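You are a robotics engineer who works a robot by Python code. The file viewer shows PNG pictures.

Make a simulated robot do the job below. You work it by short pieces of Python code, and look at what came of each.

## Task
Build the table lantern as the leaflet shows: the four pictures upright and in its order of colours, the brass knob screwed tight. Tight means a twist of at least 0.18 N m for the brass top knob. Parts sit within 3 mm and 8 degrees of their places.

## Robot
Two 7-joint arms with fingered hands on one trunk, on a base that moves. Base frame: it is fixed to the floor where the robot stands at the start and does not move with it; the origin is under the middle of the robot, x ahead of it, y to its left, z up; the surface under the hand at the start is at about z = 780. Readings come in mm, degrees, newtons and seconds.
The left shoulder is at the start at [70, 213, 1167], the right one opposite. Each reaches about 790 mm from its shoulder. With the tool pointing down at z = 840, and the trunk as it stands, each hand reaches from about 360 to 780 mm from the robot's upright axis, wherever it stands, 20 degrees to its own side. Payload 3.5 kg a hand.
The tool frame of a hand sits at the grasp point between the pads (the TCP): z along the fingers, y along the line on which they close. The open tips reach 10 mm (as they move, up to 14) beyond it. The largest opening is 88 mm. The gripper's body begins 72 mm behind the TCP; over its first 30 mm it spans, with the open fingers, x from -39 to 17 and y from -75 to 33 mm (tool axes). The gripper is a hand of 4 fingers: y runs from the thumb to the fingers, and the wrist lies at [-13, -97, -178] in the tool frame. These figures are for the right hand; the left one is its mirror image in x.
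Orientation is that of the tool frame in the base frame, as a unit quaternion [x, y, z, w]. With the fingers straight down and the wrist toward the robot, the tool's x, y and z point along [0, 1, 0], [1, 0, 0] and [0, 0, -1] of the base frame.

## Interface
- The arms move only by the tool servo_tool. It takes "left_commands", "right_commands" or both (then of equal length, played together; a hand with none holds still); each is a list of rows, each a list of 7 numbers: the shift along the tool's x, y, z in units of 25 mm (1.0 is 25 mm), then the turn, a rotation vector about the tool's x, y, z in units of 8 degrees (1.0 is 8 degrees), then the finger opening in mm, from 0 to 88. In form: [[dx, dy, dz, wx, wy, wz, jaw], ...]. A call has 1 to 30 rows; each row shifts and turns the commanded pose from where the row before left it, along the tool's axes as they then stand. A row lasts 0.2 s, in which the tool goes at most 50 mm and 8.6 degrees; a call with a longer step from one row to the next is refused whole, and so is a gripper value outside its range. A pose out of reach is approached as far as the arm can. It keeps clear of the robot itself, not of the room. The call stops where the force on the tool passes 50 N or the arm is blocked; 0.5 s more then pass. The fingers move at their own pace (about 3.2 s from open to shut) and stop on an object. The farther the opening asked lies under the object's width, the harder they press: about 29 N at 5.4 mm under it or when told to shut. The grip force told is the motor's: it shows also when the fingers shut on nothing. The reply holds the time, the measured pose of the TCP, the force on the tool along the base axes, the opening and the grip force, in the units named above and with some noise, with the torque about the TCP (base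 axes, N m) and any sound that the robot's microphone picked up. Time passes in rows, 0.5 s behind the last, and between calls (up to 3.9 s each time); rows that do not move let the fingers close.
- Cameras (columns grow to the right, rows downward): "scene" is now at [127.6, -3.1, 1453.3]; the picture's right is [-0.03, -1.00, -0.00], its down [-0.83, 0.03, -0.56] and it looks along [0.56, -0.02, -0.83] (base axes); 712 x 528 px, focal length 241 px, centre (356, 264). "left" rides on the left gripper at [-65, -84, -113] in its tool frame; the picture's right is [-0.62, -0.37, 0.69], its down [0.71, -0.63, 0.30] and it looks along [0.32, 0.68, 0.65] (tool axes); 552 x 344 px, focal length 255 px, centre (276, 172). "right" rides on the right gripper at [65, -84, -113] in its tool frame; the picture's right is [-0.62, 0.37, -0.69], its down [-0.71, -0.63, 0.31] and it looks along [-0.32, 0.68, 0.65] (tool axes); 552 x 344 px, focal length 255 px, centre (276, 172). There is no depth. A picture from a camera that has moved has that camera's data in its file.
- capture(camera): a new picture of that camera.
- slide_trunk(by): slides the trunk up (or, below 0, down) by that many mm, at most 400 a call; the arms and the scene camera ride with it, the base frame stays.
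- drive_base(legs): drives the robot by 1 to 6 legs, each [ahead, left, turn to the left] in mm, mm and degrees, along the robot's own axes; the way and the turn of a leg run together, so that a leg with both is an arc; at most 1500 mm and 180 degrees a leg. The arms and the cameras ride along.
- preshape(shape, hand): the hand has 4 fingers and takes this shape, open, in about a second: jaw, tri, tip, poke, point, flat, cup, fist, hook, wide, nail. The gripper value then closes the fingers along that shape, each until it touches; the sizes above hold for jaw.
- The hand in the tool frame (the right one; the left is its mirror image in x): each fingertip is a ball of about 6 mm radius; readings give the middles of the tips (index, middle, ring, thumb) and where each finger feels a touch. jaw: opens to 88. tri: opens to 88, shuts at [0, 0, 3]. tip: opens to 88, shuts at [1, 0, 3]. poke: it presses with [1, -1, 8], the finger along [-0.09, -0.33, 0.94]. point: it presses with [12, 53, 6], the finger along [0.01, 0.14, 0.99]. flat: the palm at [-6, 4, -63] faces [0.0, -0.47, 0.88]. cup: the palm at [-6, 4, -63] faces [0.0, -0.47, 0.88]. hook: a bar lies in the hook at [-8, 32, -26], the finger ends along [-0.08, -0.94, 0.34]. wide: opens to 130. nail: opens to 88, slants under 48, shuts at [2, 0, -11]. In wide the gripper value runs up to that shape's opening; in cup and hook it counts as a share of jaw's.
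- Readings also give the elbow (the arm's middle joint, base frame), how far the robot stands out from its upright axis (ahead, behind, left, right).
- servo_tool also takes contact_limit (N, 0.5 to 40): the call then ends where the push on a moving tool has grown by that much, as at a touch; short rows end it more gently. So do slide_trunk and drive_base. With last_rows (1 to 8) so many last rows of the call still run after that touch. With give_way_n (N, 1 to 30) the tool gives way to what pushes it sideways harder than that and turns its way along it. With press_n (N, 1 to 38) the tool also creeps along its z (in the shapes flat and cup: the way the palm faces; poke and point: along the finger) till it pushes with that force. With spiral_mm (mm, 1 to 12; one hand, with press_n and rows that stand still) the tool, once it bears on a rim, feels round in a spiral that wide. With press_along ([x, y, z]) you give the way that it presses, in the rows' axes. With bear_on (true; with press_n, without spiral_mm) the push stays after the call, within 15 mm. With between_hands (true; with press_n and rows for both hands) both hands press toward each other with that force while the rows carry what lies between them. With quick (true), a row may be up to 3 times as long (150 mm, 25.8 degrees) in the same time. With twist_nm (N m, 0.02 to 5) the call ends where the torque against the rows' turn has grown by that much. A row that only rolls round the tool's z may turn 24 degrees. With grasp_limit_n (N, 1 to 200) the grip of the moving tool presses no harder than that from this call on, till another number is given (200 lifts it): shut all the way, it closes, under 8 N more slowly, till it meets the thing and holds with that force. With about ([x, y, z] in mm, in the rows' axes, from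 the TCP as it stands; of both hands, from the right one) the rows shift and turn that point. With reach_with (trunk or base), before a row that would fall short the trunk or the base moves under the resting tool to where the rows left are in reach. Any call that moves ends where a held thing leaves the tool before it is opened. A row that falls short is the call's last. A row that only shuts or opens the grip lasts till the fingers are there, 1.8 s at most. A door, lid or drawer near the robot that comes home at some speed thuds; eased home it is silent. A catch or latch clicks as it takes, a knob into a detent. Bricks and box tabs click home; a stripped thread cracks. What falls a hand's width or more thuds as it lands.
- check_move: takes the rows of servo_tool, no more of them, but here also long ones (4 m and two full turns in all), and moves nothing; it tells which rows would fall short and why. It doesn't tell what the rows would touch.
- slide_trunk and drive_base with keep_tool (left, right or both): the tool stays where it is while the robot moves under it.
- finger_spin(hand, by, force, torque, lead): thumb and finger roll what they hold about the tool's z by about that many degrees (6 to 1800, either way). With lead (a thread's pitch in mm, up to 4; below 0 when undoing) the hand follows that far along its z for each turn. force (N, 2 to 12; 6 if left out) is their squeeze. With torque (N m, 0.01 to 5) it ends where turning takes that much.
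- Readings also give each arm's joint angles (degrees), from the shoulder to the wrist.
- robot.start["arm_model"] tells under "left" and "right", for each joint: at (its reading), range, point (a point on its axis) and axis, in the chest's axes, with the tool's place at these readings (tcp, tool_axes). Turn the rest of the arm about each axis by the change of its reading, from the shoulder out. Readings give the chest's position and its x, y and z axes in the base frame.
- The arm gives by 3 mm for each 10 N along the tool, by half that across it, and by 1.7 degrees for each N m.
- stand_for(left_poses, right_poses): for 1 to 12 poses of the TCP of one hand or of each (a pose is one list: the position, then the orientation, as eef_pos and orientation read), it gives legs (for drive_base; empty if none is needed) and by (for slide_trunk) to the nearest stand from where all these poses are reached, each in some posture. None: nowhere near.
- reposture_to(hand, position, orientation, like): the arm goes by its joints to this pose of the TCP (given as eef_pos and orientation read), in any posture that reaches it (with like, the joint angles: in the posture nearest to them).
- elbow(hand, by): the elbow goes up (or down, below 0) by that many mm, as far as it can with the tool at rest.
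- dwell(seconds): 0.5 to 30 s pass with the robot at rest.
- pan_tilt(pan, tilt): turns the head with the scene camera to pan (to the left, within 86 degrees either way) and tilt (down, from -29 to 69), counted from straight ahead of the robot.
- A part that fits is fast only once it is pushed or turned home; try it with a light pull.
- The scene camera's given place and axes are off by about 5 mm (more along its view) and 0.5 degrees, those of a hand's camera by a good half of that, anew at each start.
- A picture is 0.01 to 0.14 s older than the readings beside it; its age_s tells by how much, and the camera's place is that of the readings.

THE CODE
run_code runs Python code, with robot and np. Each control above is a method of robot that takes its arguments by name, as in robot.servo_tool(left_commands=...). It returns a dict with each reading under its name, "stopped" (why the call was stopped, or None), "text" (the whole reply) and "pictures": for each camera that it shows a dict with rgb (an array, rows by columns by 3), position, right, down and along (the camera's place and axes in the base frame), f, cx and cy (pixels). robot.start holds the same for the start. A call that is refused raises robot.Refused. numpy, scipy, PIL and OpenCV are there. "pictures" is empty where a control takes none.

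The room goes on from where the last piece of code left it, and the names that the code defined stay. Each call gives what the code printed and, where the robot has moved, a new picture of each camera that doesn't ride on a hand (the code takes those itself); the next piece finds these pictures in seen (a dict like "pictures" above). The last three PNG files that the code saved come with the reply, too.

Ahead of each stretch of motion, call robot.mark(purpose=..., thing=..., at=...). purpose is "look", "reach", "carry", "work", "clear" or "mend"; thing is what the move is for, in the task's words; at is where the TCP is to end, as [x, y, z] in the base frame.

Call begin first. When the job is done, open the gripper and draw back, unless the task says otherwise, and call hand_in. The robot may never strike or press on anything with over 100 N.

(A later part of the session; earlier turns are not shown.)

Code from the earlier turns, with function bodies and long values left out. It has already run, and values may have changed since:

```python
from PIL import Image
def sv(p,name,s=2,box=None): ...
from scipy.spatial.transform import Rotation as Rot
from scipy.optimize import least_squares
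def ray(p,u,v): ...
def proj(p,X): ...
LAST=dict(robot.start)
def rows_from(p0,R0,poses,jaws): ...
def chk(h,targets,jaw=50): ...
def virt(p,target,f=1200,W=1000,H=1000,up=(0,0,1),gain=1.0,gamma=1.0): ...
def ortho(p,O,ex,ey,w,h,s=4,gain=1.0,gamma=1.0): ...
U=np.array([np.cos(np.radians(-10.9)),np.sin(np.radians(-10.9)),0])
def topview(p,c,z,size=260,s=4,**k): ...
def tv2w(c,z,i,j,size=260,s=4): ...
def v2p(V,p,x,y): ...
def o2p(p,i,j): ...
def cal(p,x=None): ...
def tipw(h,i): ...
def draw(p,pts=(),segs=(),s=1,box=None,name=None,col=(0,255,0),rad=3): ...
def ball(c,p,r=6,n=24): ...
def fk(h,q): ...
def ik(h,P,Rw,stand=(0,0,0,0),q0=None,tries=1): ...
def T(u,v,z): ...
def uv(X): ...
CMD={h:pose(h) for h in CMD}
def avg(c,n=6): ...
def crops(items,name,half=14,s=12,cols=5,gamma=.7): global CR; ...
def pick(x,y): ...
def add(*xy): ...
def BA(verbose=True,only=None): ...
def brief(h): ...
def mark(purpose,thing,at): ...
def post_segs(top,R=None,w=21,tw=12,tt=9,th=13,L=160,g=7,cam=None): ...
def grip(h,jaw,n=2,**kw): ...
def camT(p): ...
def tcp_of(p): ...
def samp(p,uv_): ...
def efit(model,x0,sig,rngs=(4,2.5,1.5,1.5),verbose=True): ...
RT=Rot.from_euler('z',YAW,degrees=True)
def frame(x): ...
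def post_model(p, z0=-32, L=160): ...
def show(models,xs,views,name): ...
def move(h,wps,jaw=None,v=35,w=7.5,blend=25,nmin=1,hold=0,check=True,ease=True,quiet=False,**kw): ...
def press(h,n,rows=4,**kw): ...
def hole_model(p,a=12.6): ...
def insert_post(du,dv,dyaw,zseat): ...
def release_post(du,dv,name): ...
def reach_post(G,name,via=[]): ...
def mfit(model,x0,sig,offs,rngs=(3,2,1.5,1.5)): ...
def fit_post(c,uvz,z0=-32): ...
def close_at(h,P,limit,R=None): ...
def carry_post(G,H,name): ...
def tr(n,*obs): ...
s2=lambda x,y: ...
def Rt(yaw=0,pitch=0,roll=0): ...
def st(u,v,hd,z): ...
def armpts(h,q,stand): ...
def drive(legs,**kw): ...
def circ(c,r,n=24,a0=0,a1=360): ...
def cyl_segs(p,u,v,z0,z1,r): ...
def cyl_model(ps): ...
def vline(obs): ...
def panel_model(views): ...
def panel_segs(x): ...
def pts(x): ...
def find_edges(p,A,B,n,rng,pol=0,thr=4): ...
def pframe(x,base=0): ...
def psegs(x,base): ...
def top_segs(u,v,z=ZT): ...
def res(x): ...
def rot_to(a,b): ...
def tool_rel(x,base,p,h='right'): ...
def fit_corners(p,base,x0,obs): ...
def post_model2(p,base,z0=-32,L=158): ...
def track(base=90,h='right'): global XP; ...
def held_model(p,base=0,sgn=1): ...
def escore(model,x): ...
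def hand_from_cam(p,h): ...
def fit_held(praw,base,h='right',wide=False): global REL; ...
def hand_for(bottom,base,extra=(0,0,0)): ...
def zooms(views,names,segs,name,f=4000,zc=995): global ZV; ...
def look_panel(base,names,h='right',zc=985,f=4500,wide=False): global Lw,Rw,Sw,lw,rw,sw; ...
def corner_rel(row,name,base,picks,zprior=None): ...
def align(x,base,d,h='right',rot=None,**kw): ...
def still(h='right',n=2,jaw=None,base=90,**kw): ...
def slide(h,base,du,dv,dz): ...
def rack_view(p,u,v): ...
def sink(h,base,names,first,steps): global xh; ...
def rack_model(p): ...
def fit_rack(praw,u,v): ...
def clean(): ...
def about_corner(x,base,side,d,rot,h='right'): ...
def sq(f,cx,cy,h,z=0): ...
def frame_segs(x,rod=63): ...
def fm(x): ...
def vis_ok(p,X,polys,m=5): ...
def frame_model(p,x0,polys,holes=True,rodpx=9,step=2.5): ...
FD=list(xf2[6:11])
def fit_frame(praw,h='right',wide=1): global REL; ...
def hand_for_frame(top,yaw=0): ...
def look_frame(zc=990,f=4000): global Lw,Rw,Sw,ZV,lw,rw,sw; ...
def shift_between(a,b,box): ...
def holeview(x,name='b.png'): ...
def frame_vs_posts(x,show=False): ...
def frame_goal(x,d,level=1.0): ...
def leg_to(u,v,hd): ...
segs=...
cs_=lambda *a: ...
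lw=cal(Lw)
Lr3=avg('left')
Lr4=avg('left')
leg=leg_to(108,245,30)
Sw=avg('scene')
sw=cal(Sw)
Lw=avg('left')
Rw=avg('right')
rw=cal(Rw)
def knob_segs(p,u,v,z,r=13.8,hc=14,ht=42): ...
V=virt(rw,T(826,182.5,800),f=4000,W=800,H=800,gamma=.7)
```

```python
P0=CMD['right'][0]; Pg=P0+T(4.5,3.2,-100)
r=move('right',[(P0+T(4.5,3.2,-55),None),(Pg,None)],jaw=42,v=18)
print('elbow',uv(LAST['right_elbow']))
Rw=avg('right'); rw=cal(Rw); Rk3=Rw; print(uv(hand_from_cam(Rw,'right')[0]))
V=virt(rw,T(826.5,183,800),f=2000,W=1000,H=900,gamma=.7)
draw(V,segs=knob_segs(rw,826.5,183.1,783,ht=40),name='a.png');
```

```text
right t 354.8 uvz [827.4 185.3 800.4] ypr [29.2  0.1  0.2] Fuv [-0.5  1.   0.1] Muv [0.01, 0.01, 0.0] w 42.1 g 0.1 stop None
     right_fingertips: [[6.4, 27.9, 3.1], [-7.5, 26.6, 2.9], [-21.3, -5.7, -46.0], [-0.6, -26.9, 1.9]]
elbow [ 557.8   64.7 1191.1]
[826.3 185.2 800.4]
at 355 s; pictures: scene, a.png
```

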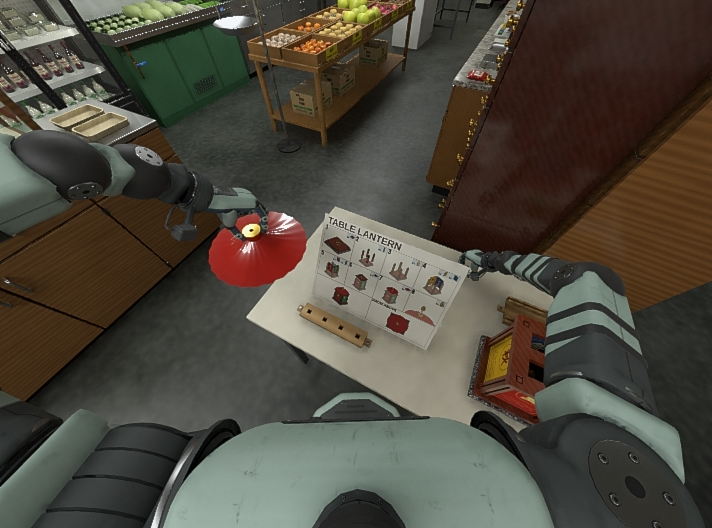

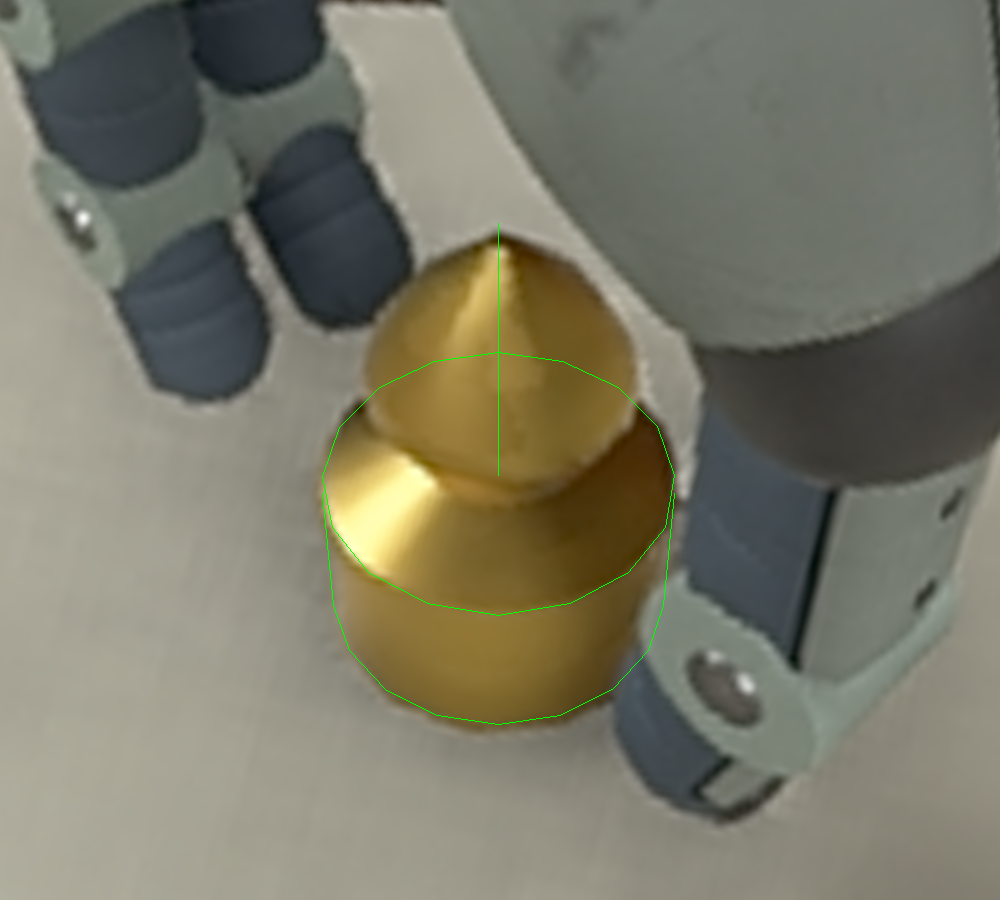

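```python
Pg=CMD['right'][0]+T(2,-0.4,-6.3)
r=move('right',[(Pg,None)],v=4,quiet=True,contact_limit=3)
Pg=CMD['right'][0]
close_at('right',Pg,7)
Rk4=avg('right')
mark('carry','brass knob',T(516,-15,1068))
r=move('right',[(Pg+[0,0,30],None)],v=10,hold=2)
Rk5=avg('right')
ims=[]
for p in (Rk4,Rk5):
    P0,Q=hand_from_cam(p,'right'); c=cal(p); b=uv(P0+Q.apply([0,-3,11.5]))
    ims.append(np.array(draw(virt(c,P0+[0,0,5],f=1800,W=750,H=750,gamma=.7),segs=knob_segs(c,*b,ht=40))))
Image.fromarray(np.hstack(ims)).save('a.png')
```

```text
right t 358.0 uvz [831.1 184.  793.4] ypr [29.2  0.3  0. ] Fuv [-0.1 -0.4 -0.4] Muv [0.03, 0.01, 0.0] w 19.5 g 7.1 stop None
     right_mean force: [0.0, 0.01, 0.15]
     right_fingertips: [[7.0, 13.5, 3.9], [-6.8, 16.3, 3.2], [-21.2, -6.4, -51.1], [0.4, -18.1, 3.6]]
     right_touch: [[4.3, 10.9, 4.0], [-7.1, 13.3, 3.7], -, [0.1, -14.5, 2.1]]
right t 359.5 uvz [829.4 183.7 823.7] ypr [29.2  0.1  0.1] Fuv [ 0.3 -0.3 -0.3] Muv [-0.01, 0.01, 0.02] w 18.9 g 6.9 stop None
     right_mean force: [0.08, 0.09, -0.61]
     right_fingertips: [[7.0, 13.5, 3.9], [-6.8, 16.3, 3.2], [-20.9, -4.5, -54.7], [0.4, -18.1, 3.6]]
     right_touch: [[3.7, 10.7, 4.2], [-7.8, 13.2, 3.5], -, [0.2, -13.5, 2.1]]
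at 360 s; pictures: scene, a.png
```

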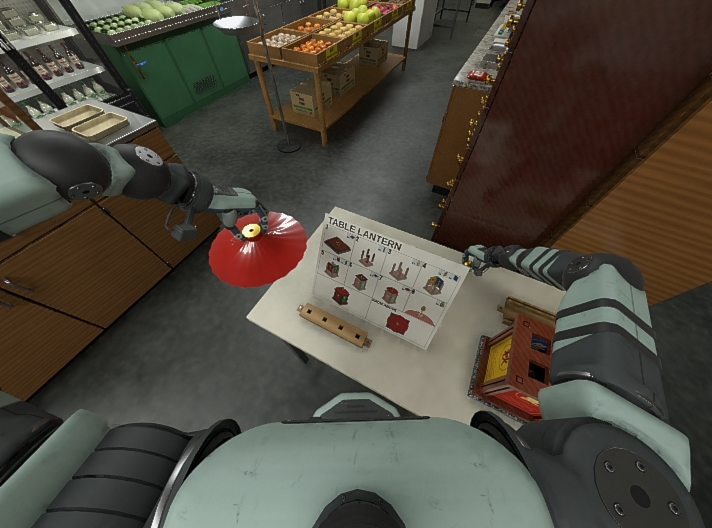

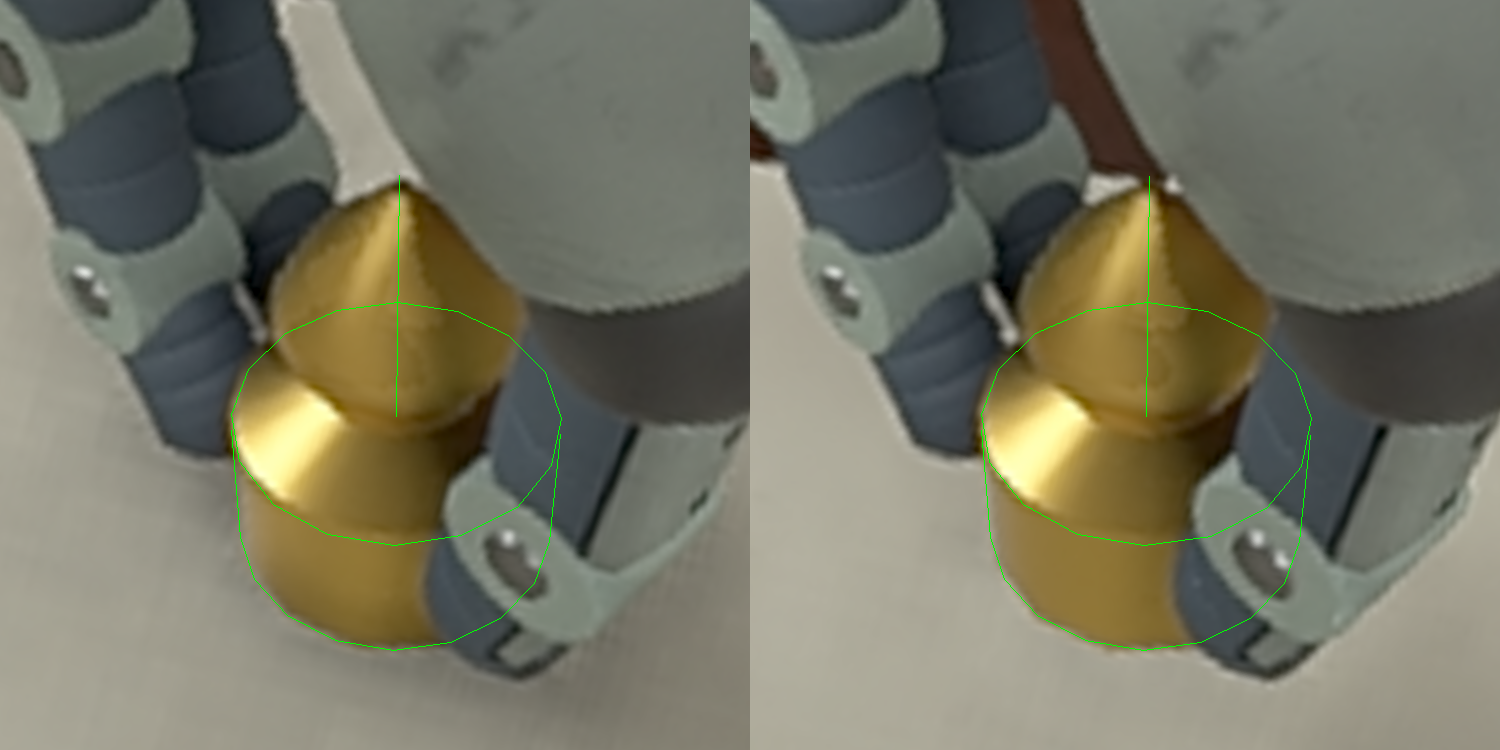

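```python
r=move('right',[(T(815,180,1120),Rt(60)),(T(595,219,1125),Rt(119))],v=32,blend=70)
if not r['stopped']:
    mark('carry','roof',T(516,-15,1042))
    leg=leg_to(35,-10,0); print(leg)
    r=drive([leg])
    Rw=avg('right',10); Lw=avg('left',10); Sw=avg('scene',10); sv(Rw,'a.png',2); sv(Lw,'b.png',2)
```

```text
right t 363.9 uvz [ 594.1  219.9 1123.9] ypr [108.1   0.3   0.2] Fuv [-0.3  0.5 -1.6] Muv [-0.02, 0.03, 0.0] w 18.9 g 6.9 stop None
     right_fingertips: [[7.0, 13.5, 3.9], [-6.8, 16.3, 3.2], [-20.9, -4.5, -54.7], [0.4, -18.1, 3.6]]
     right_touch: [[4.4, 10.6, 3.2], [-7.1, 13.1, 2.0], -, [0.0, -12.8, 1.8]]
[-143.2, -247.5, -28.8]
stopped None robot [27.9, -12.5, -11.0] [29.8 -7.   0. ]
left t 366.4 uvz [ 499.2  195.9 1171.6] ypr [-61.4  -0.2  -0.2] Fuv [-0.2 -0.1 -1.3] Muv [-0.02, -0.01, 0.02] w 24.3 g 10.1 stop None
     left_fingertips: [[-7.1, 16.2, 4.2], [8.3, 16.3, 2.5], [20.6, -2.6, -54.9], [0.3, -23.7, 3.0]]
     left_touch: [[-5.0, 12.8, 3.9], [7.3, 12.1, 2.9], -, [-0.1, -20.2, 2.8]]
right t 366.4 uvz [ 434.9 -281.8 1125.5] ypr [78.9  0.  -0.2] Fuv [ 0.4 -0.8 -0.6] Muv [0.03, -0.03, 0.02] w 20.1 g 7.0 stop None
     right_fingertips: [[7.0, 13.5, 3.9], [-6.8, 16.3, 3.2], [-20.9, -4.5, -54.7], [0.4, -18.0, 1.8]]
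     right_touch: [[3.8, 11.2, 3.6], [-7.0, 13.1, 3.9], -, [-0.3, -13.1, 2.1]]
at 366 s; pictures: scene, a.png, b.png
```

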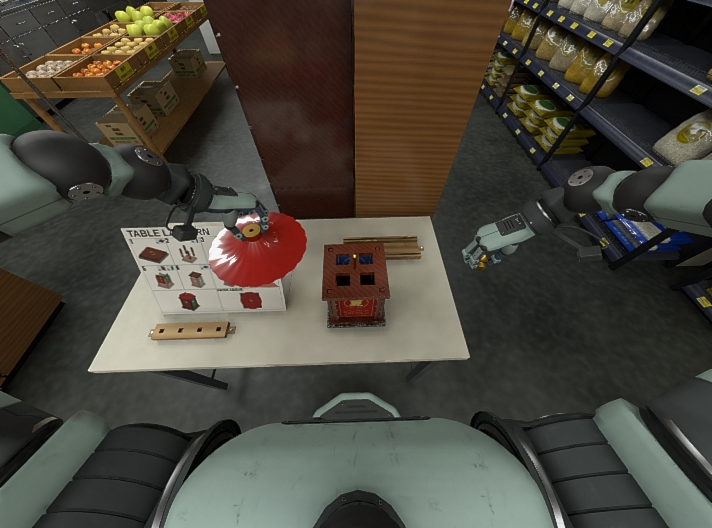

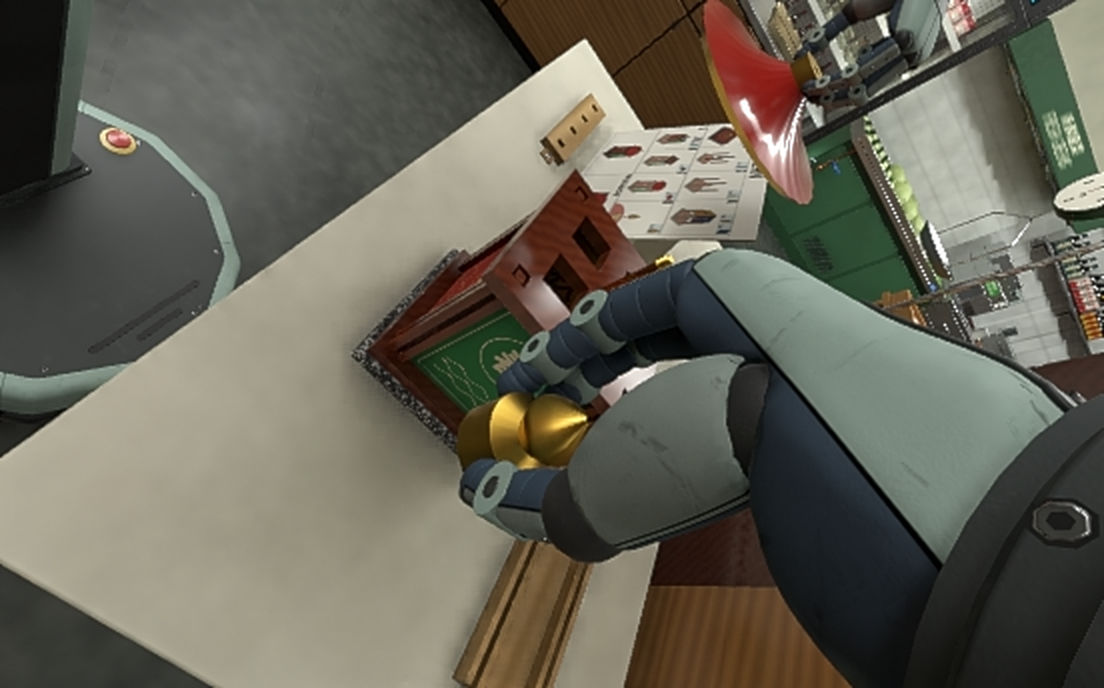

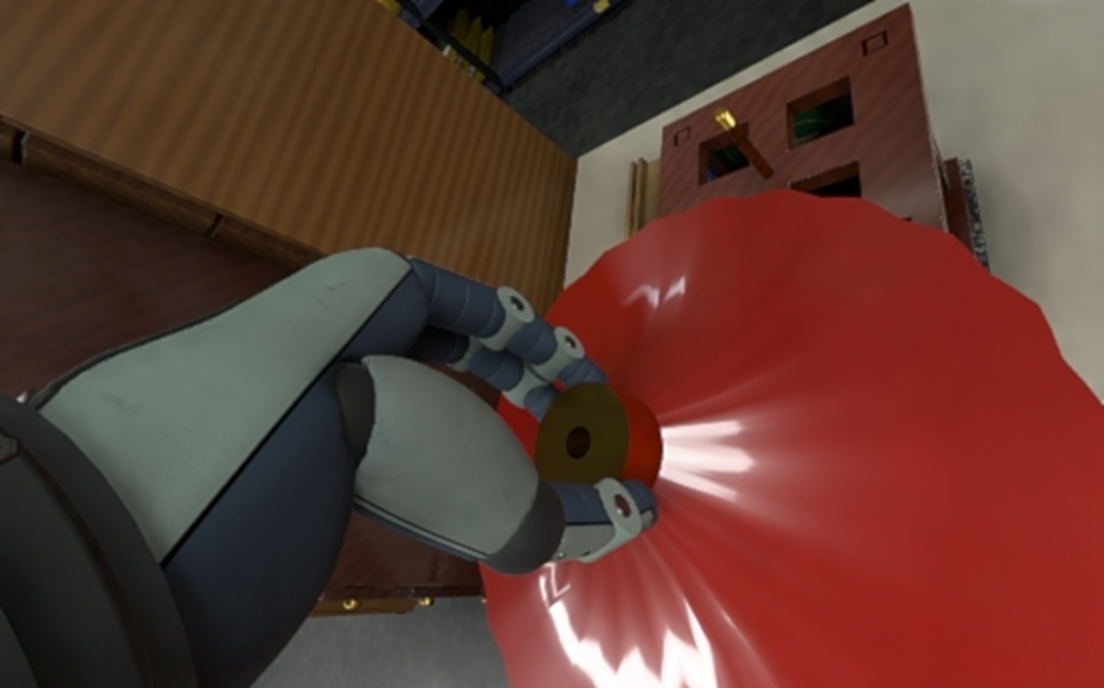

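```python
Rg,Lg2,Sg=Rw,Lw,Sw; rg,lg,sg=cal(Rw),cal(Lw),cal(Sw)
TIP=T(515,-15,1058)
def zoom(p,X,k=12,W=500,segs=(),pts=(),g=.7):
    V=virt(p,X,f=k*np.linalg.norm(p['position']-X),W=W,H=W,gamma=g); return V,np.array(draw(V,segs=segs,pts=pts))
Z=[zoom(p,TIP-[0,0,8],segs=cs_(p,515,-15,991,1058,4)) for p in (lg,sg,rg)]
Image.fromarray(np.hstack([z[1] for z in Z])).save('a.png')
draw(virt(rg,T(499,196,1140),f=3000,W=1300,H=600,gamma=.7),name='b.png')
from scipy.ndimage import map_coordinates
def roof_in_hand(praw,show=None):
    p=cal(praw); P0,Q=hand_from_cam(praw,'left'); im=p['rgb']
    # hole centre
    g=im[205:236,277:303,1].astype(float); bg=np.percentile(g,70); w=np.clip(bg-g-0.35*(bg-g.min()),0,0.3*(bg-g.min())); yy,xx=np.mgrid[205:236,277:303]
    hc=np.array([(w*xx).sum(),(w*yy).sum()])/w.sum()+0.5
    red=(im[...,0]-0.5*(im[...,1]+im[...,2]))/(im.sum(2)+20)
    def model(x):
        R=Q*Rot.from_rotvec(np.radians([x[3],x[4],0])); o=P0+Q.apply(x[:3]); return o,R
    x=np.array([0,-3,-3.,0,0]); angs=np.radians(np.arange(88,196,2.)); angs2=np.radians(np.arange(-12,25,2.))
    for rg_ in (12,6):
        o,R=model(x); pts=[]
        for a in np.r_[angs,angs2]:
            q0=proj(p,o+R.apply([108*np.cos(a),108*np.sin(a),51])); q1=proj(p,o+R.apply([112*np.cos(a),112*np.sin(a),51])); n=(q1-q0)/np.linalg.norm(q1-q0)
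            s=np.arange(-rg_,rg_,.25); L=q0+s[:,None]*n
            if L[:,0].max()>550 or L[:,1].max()>342: continue
            v=np.array([map_coordinates(im[...,c],[L[:,1]-.5,L[:,0]-.5],order=1) for c in range(3)]); rr=(v[0]-v[1])/(v.sum(0)+20); gr=-np.gradient(np.convolve(rr,np.ones(5)/5,'same'))[4:-4]
            pts.append(L[4+gr.argmax()])
        def res(x):
            o,R=model(x); nz=R.apply([0,0,1]); c=o+51*nz; out=list((proj(p,o)-hc)*5)
            for q in pts:
                a,d=ray(p,*q); X=a+d*((c-a)@nz)/(d@nz); out.append(np.linalg.norm(X-c)-108)
            return out+[(x[2]+3)*2]
        s=least_squares(res,x,loss='soft_l1'); x=s.x
    o,R=model(x); print('roof in hand',np.round(x,2).tolist(),'hole px',np.round(hc,1),'rms',np.round(np.median(np.abs(s.fun)),2),'top',uv(o),'axis',np.round(uv(R.apply([0,0,-100])),1))
    if show: draw(p,pts=[p['position']+ray(p,*q)[1]*100 for q in pts]+[o],s=2,name=show)
    return x
for p in (Lr3,Lr4): roof_in_hand(p)
XR=roof_in_hand(Lw,'c.png')
```

```text
roof in hand [1.64, -1.74, -2.45, 0.32, 0.12] hole px [289.4 221.2] rms 0.67 top [798.9 648.8 834.4] axis [  0.4  -0.2 100. ]
roof in hand [0.98, -2.03, -2.84, 0.43, 1.06] hole px [289.8 220.7] rms 0.67 top [796.2 648.3 861. ] axis [ -1.1  -1.  100. ]
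roof in hand [1.38, -2.22, -3.13, 0.32, 0.89] hole px [289.2 221.3] rms 0.9 top [ 499.2  198.1 1173.9] axis [ -0.2  -1.4 100. ]
at 366 s; pictures: a.png, b.png, c.png
```

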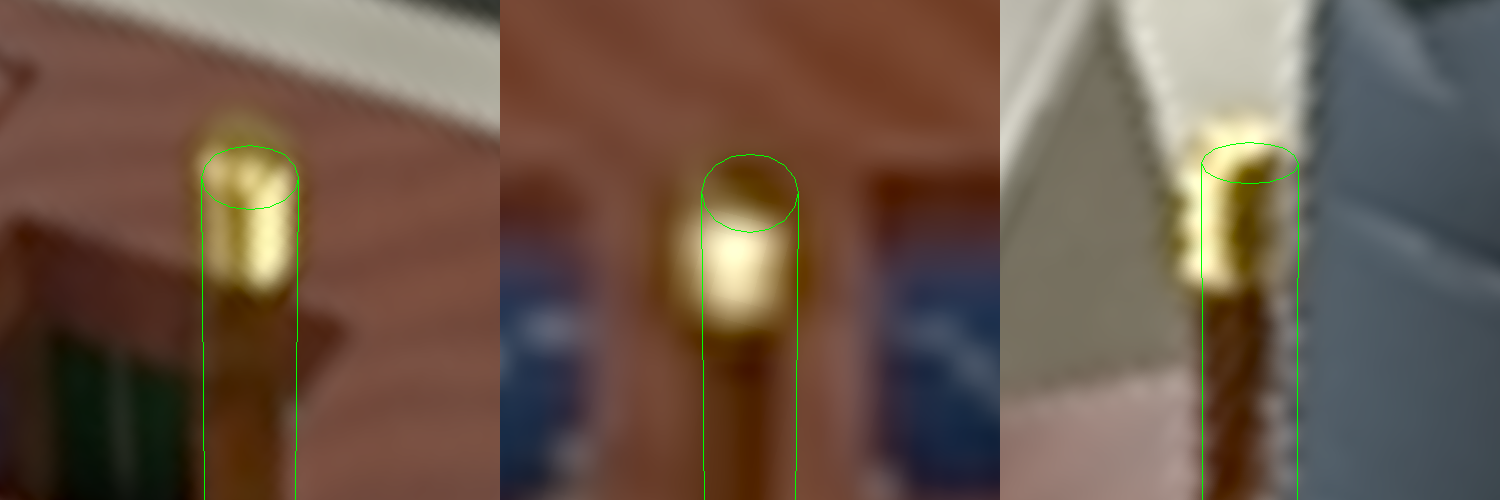

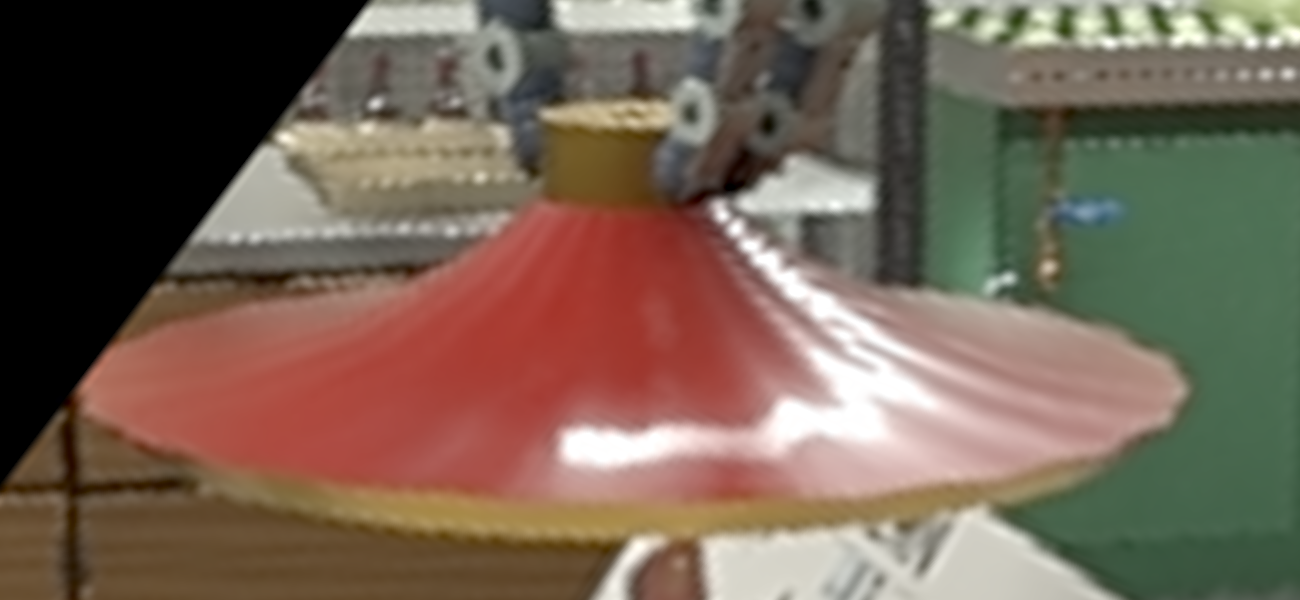

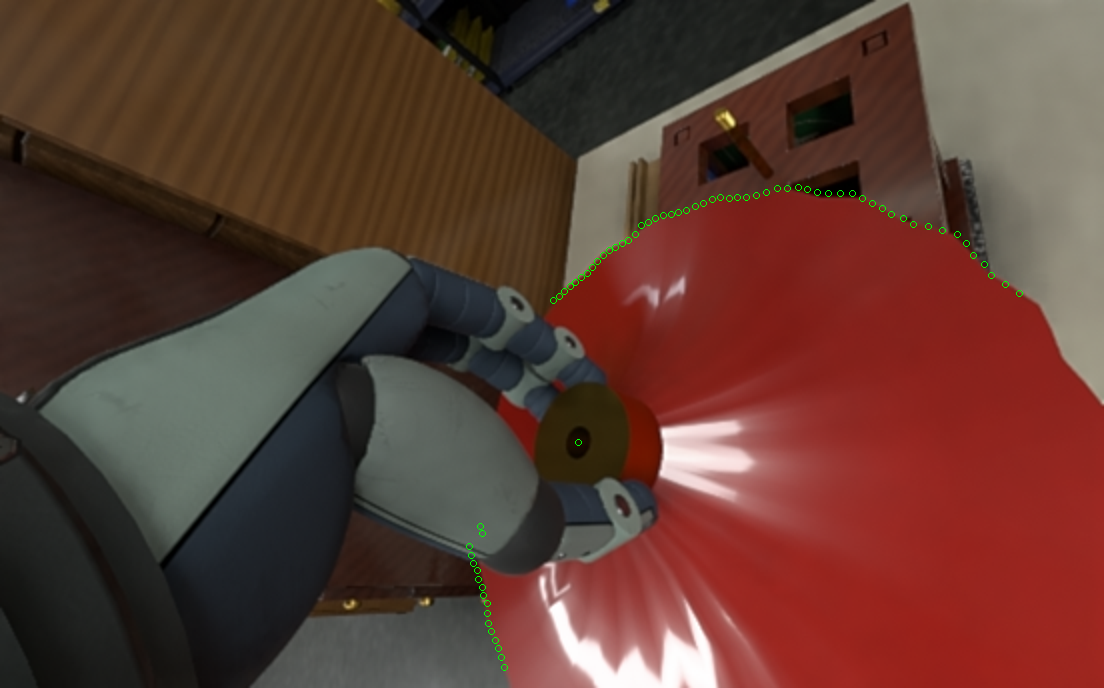

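```python
def ring(o,R,r,h,n=48): 
    P=[o+R.apply([r*np.cos(a),r*np.sin(a),-h]) for a in np.linspace(0,2*np.pi,n+1)]; return list(zip(P[:-1],P[1:]))
def roof_segs(o,tilt=(0,0),D=None):
    rc,hc,rr,hr,rb,hb=D or RD; R=RT*Rot.from_rotvec(np.radians([*tilt,0]))
    return ring(o,R,rc,0,20)+ring(o,R,4.5,0,12)+ring(o,R,rc,hc,20)+ring(o,R,rr,hr)+ring(o,R,rb,hb)+[(o,o+R.apply([0,0,-hb]))]
RD=(17.2,15,104.5,50,97,59)
P0,Q=hand_from_cam(Lw,'left'); a,d=ray(lg,289.2,221.3); o=a+d*((P0[2]+8.5)-a[2])/d[2]; print(uv(o),Q.inv().apply(o-P0))
sg_=roof_segs(o,(0.7,0))
draw(virt(rg,T(499,196,1140),f=3000,W=1300,H=600,gamma=.7),segs=sg_,name='b.png')
draw(virt(sg,T(499,196,1140),f=2600,W=1200,H=1000,gamma=.7),segs=sg_,name='a.png')
draw(lg,segs=sg_,s=2,name='c.png');
```

```text
[ 494.3  199.1 1179.3] [-1.7 -6.1 -8.5]
at 366 s; pictures: b.png, a.png, c.png
```

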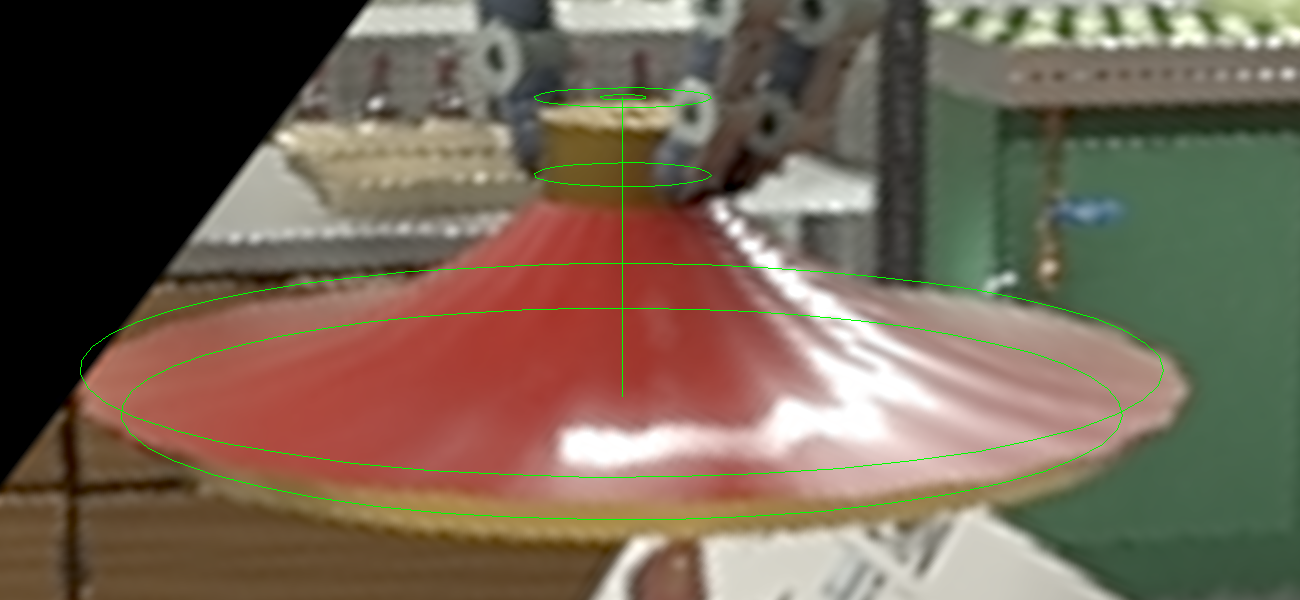

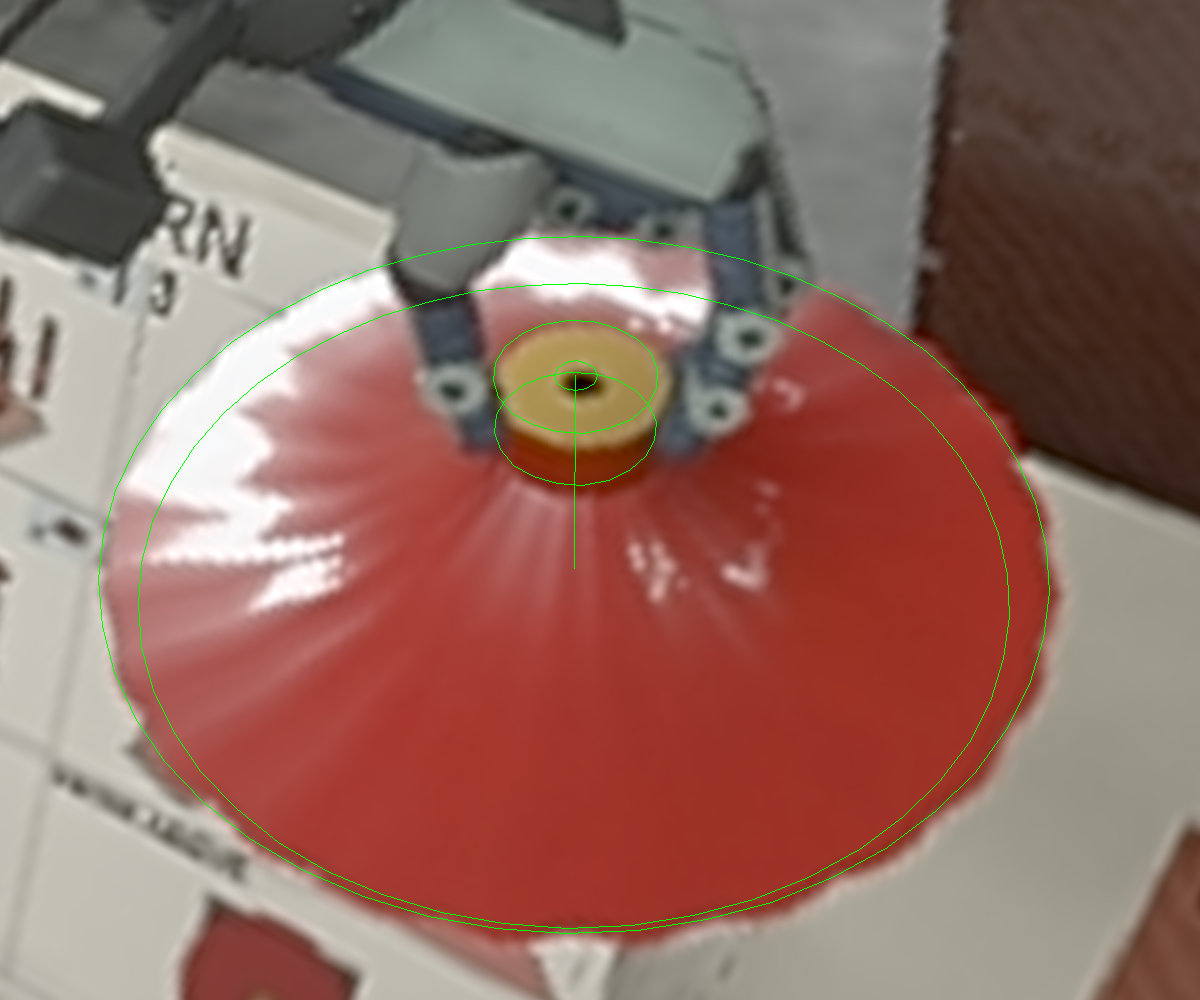

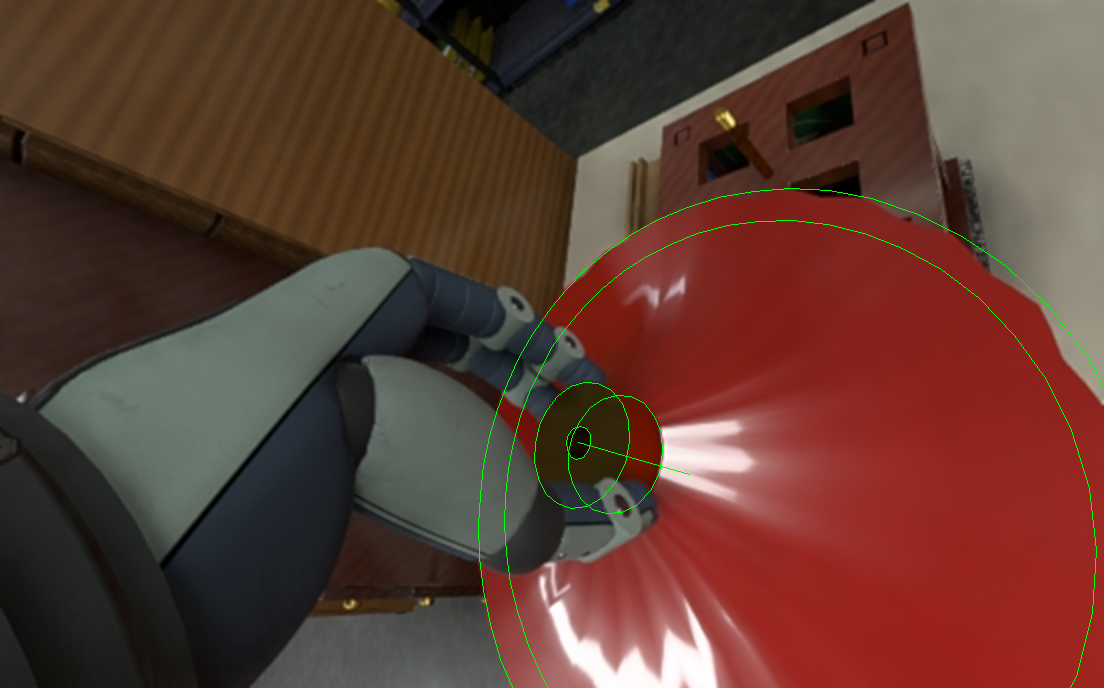

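```python
RD=(17.5,15.5,106,50.5,98,60)
Qh=Rot.from_rotvec(np.radians(-0.5)*U)*CMD['left'][1]
Ph=T(514.5,-14.2,1128)-Qh.apply([-0.3,-4.3,-6])
r=move('left',[(Ph+T(0,20,12),Qh),(Ph,Qh)],v=25,blend=15)
def look_roof():
    global Rw,Lw,Sw,rw,lw,sw
    Rw=avg('right',10); Lw=avg('left'); Sw=avg('scene',10); rw,lw,sw=cal(Rw),cal(Lw),cal(Sw)
    roof_in_hand(Lw); out=[]
    for p,ref,box in ((sw,sg,(322,305,392,335)),(rw,rg,(172,130,245,200))):
        sh,cc=shift_between(ref,p,box); print('shift',np.round(sh,2).tolist(),cc)
        q=dict(ref); q['rgb']=p['rgb']; q['cx']=ref['cx']+sh[0]; q['cy']=ref['cy']+sh[1]; out.append(q)
    return out
sq_,rq_=look_roof()
# rod axis as seen by the two still cameras
def lat(p,X): d=X-p['position']; d[2]=0; d/=np.linalg.norm(d); return np.array([d[1],-d[0],0])
A=np.array([lat(sg,TIP.copy())[:2],lat(rg,TIP.copy())[:2]]); ROD=TIP+np.r_[np.linalg.solve(A,[-10/12,-23/12]),2]; print('rod',uv(ROD))
o=ROD+[0,0,68]; sg_=roof_segs(o)
draw(virt(rq_,o-[0,0,40],f=2400,W=1500,H=750,gamma=.7),segs=sg_,name='b.png')
draw(virt(sq_,o-[0,0,40],f=3300,W=1400,H=1100,gamma=.7),segs=sg_,name='a.png');
```

```text
left t 369.7 uvz [ 521.2  -15.4 1121.5] ypr [-61.3   0.6  -0.6] Fuv [ 0.1  0.4 -0.9] Muv [-0.01, 0.01, 0.0] w 24.3 g 10.4 stop None
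     left_fingertips: [[-7.1, 16.2, 4.2], [8.3, 16.3, 2.5], [20.6, -2.6, -54.9], [0.3, -23.7, 3.0]]
     left_touch: [[-3.9, 12.7, 3.7], [7.4, 12.2, 2.6], -, [0.9, -20.5, 2.5]]
roof in hand [1.36, -2.25, -3.19, 0.38, 1.84] hole px [289.2 221.3] rms 0.6 top [ 521.   -12.6 1124.4] axis [ -1.7  -1.1 100. ]
shift [0.1, 0.34] 0.983
shift [-0.28, -0.39] 0.986
rod [ 513.3  -14.1 1060. ]
at 370 s; pictures: scene, b.png, a.png
```

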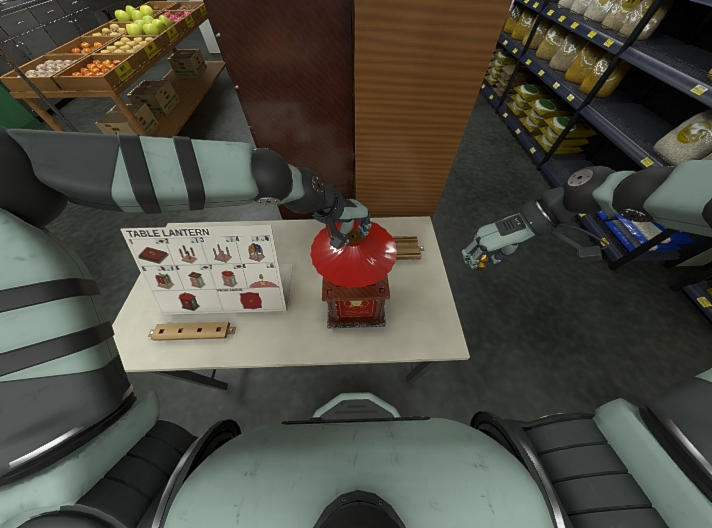

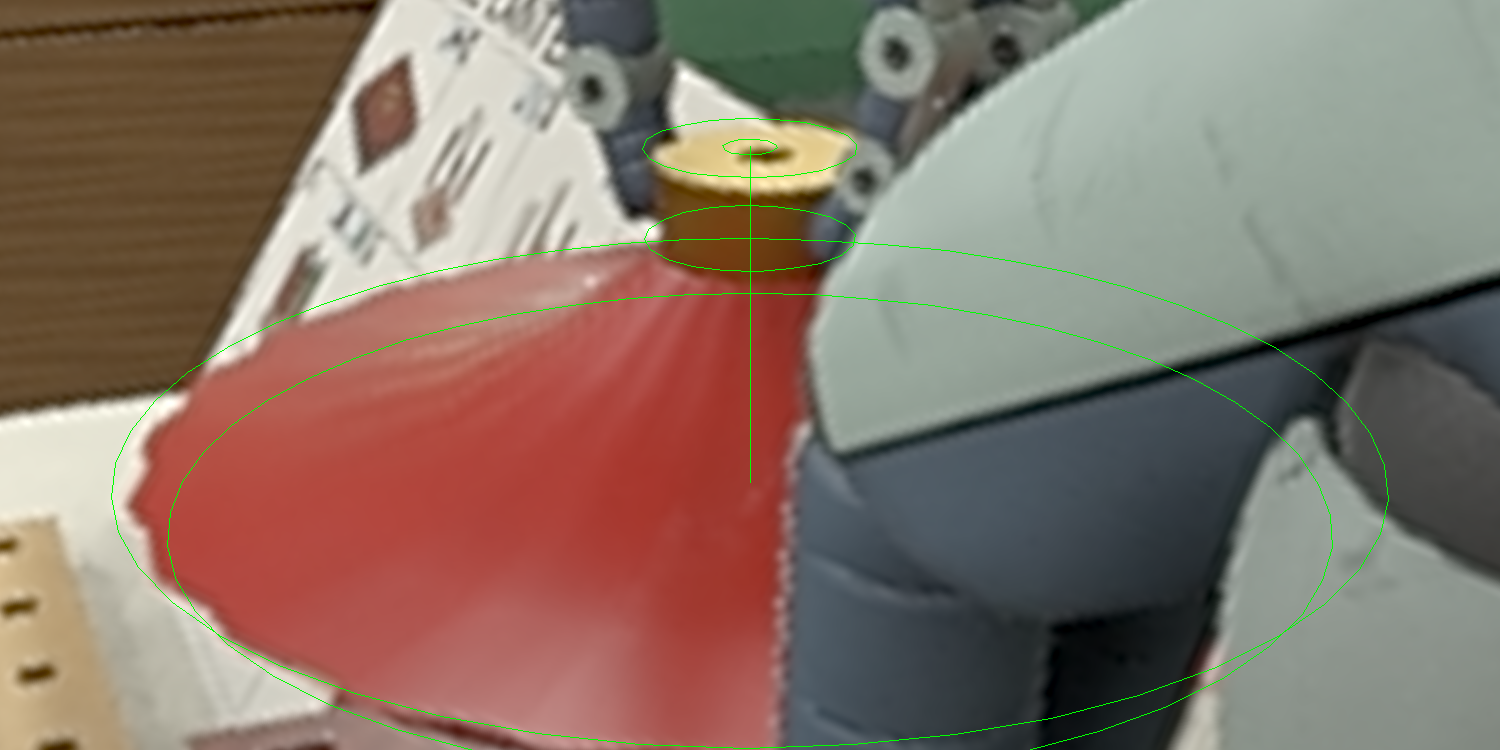

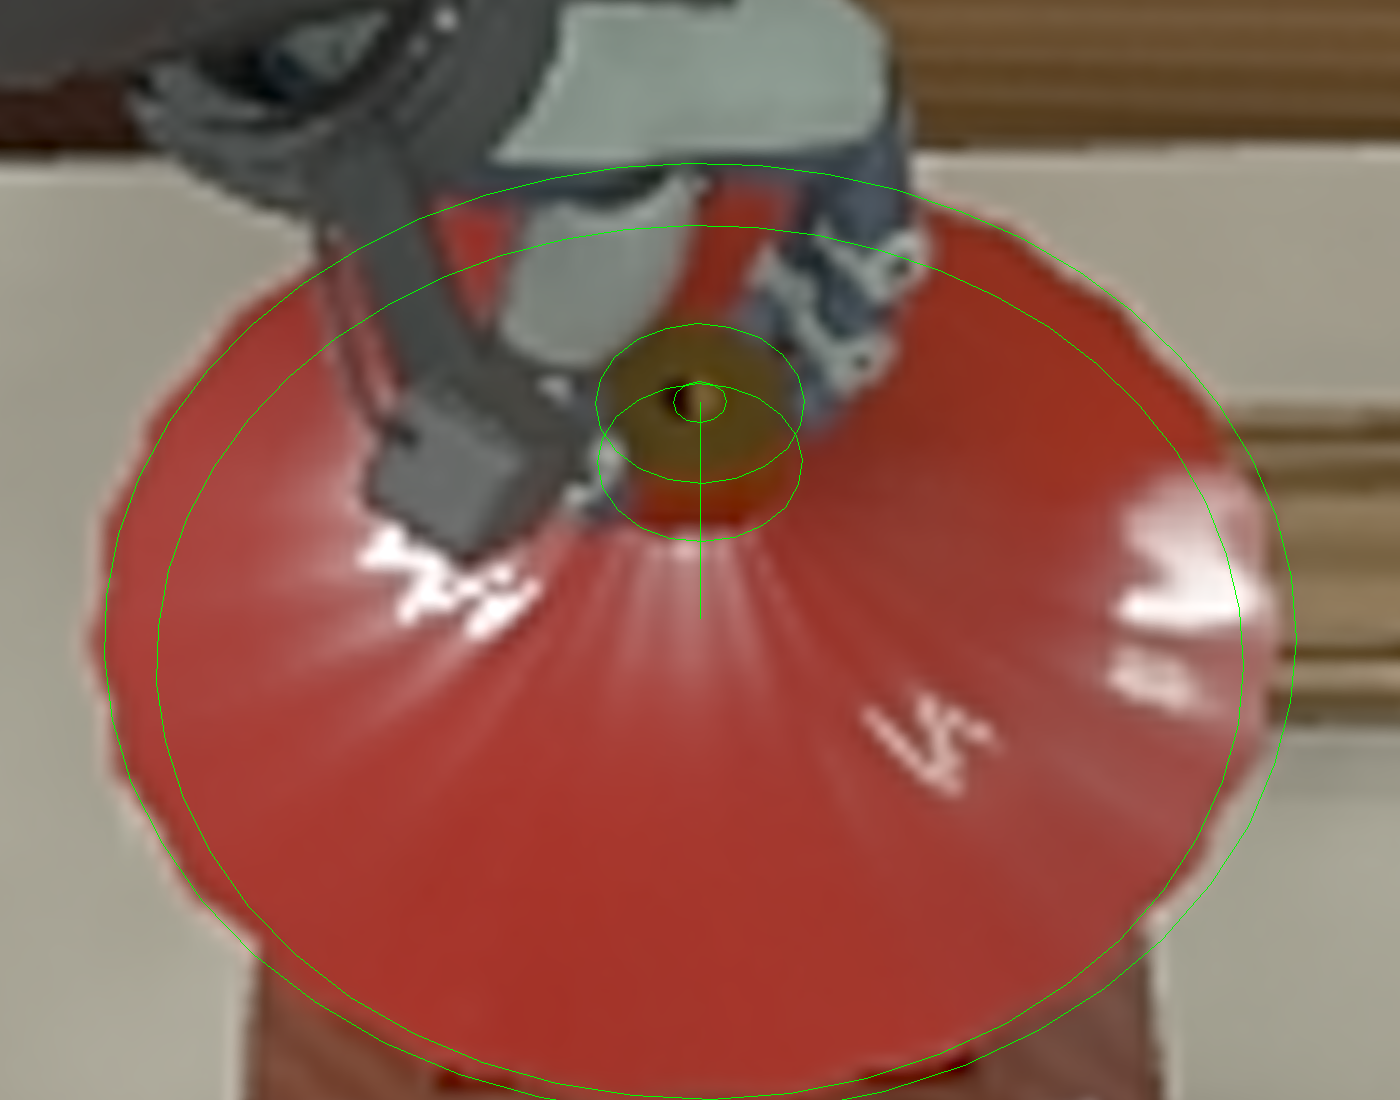

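```python
def roof_goal(d,axis=(0,0)):
    P0,Q=CMD['left']; a=T(axis[0],axis[1],100); a/=np.linalg.norm(a); dR=Rot.from_rotvec(np.cross(a,[0,0,1])); lever=Q.apply([-0.3,-4.3,-6])
    return (P0+lever+T(*d)-dR.apply(lever),dR*Q)
r=move('left',[roof_goal((-3.5,-2.1,-4),(-1.6,-1.3))],v=4,contact_limit=2)
def show_roof(z):
    o=np.r_[ROD[:2],z]; sg_=roof_segs(o)
    draw(virt(rq_,o-[0,0,40],f=2400,W=1500,H=750,gamma=.7),segs=sg_,name='b.png')
    draw(virt(sq_,o-[0,0,40],f=3300,W=1400,H=1100,gamma=.7),segs=sg_,name='a.png')
sq_,rq_=look_roof(); show_roof(1123)
```

```text
left t 370.4 uvz [ 516.2  -17.1 1117.2] ypr [-61.3   0.2  -1.5] Fuv [-0.1  0.1 -2.3] Muv [-0.01, 0.03, 0.04] w 24.3 g 9.9 stop None
     left_fingertips: [[-7.1, 16.2, 4.2], [8.3, 16.3, 2.5], [20.6, -2.6, -54.9], [0.3, -23.7, 3.0]]
     left_touch: [[-5.2, 12.9, 4.1], [6.8, 11.6, 2.6], -, [-0.3, -20.4, 3.7]]
roof in hand [1.49, -2.12, -3.0, 0.37, 1.31] hole px [289.2 221.3] rms 0.85 top [ 517.3  -15.6 1120.4] axis [  0.5   0.1 100. ]
shift [0.04, 0.34] 0.983
shift [-0.23, -0.46] 0.985
at 370 s; pictures: scene, b.png, a.png
```

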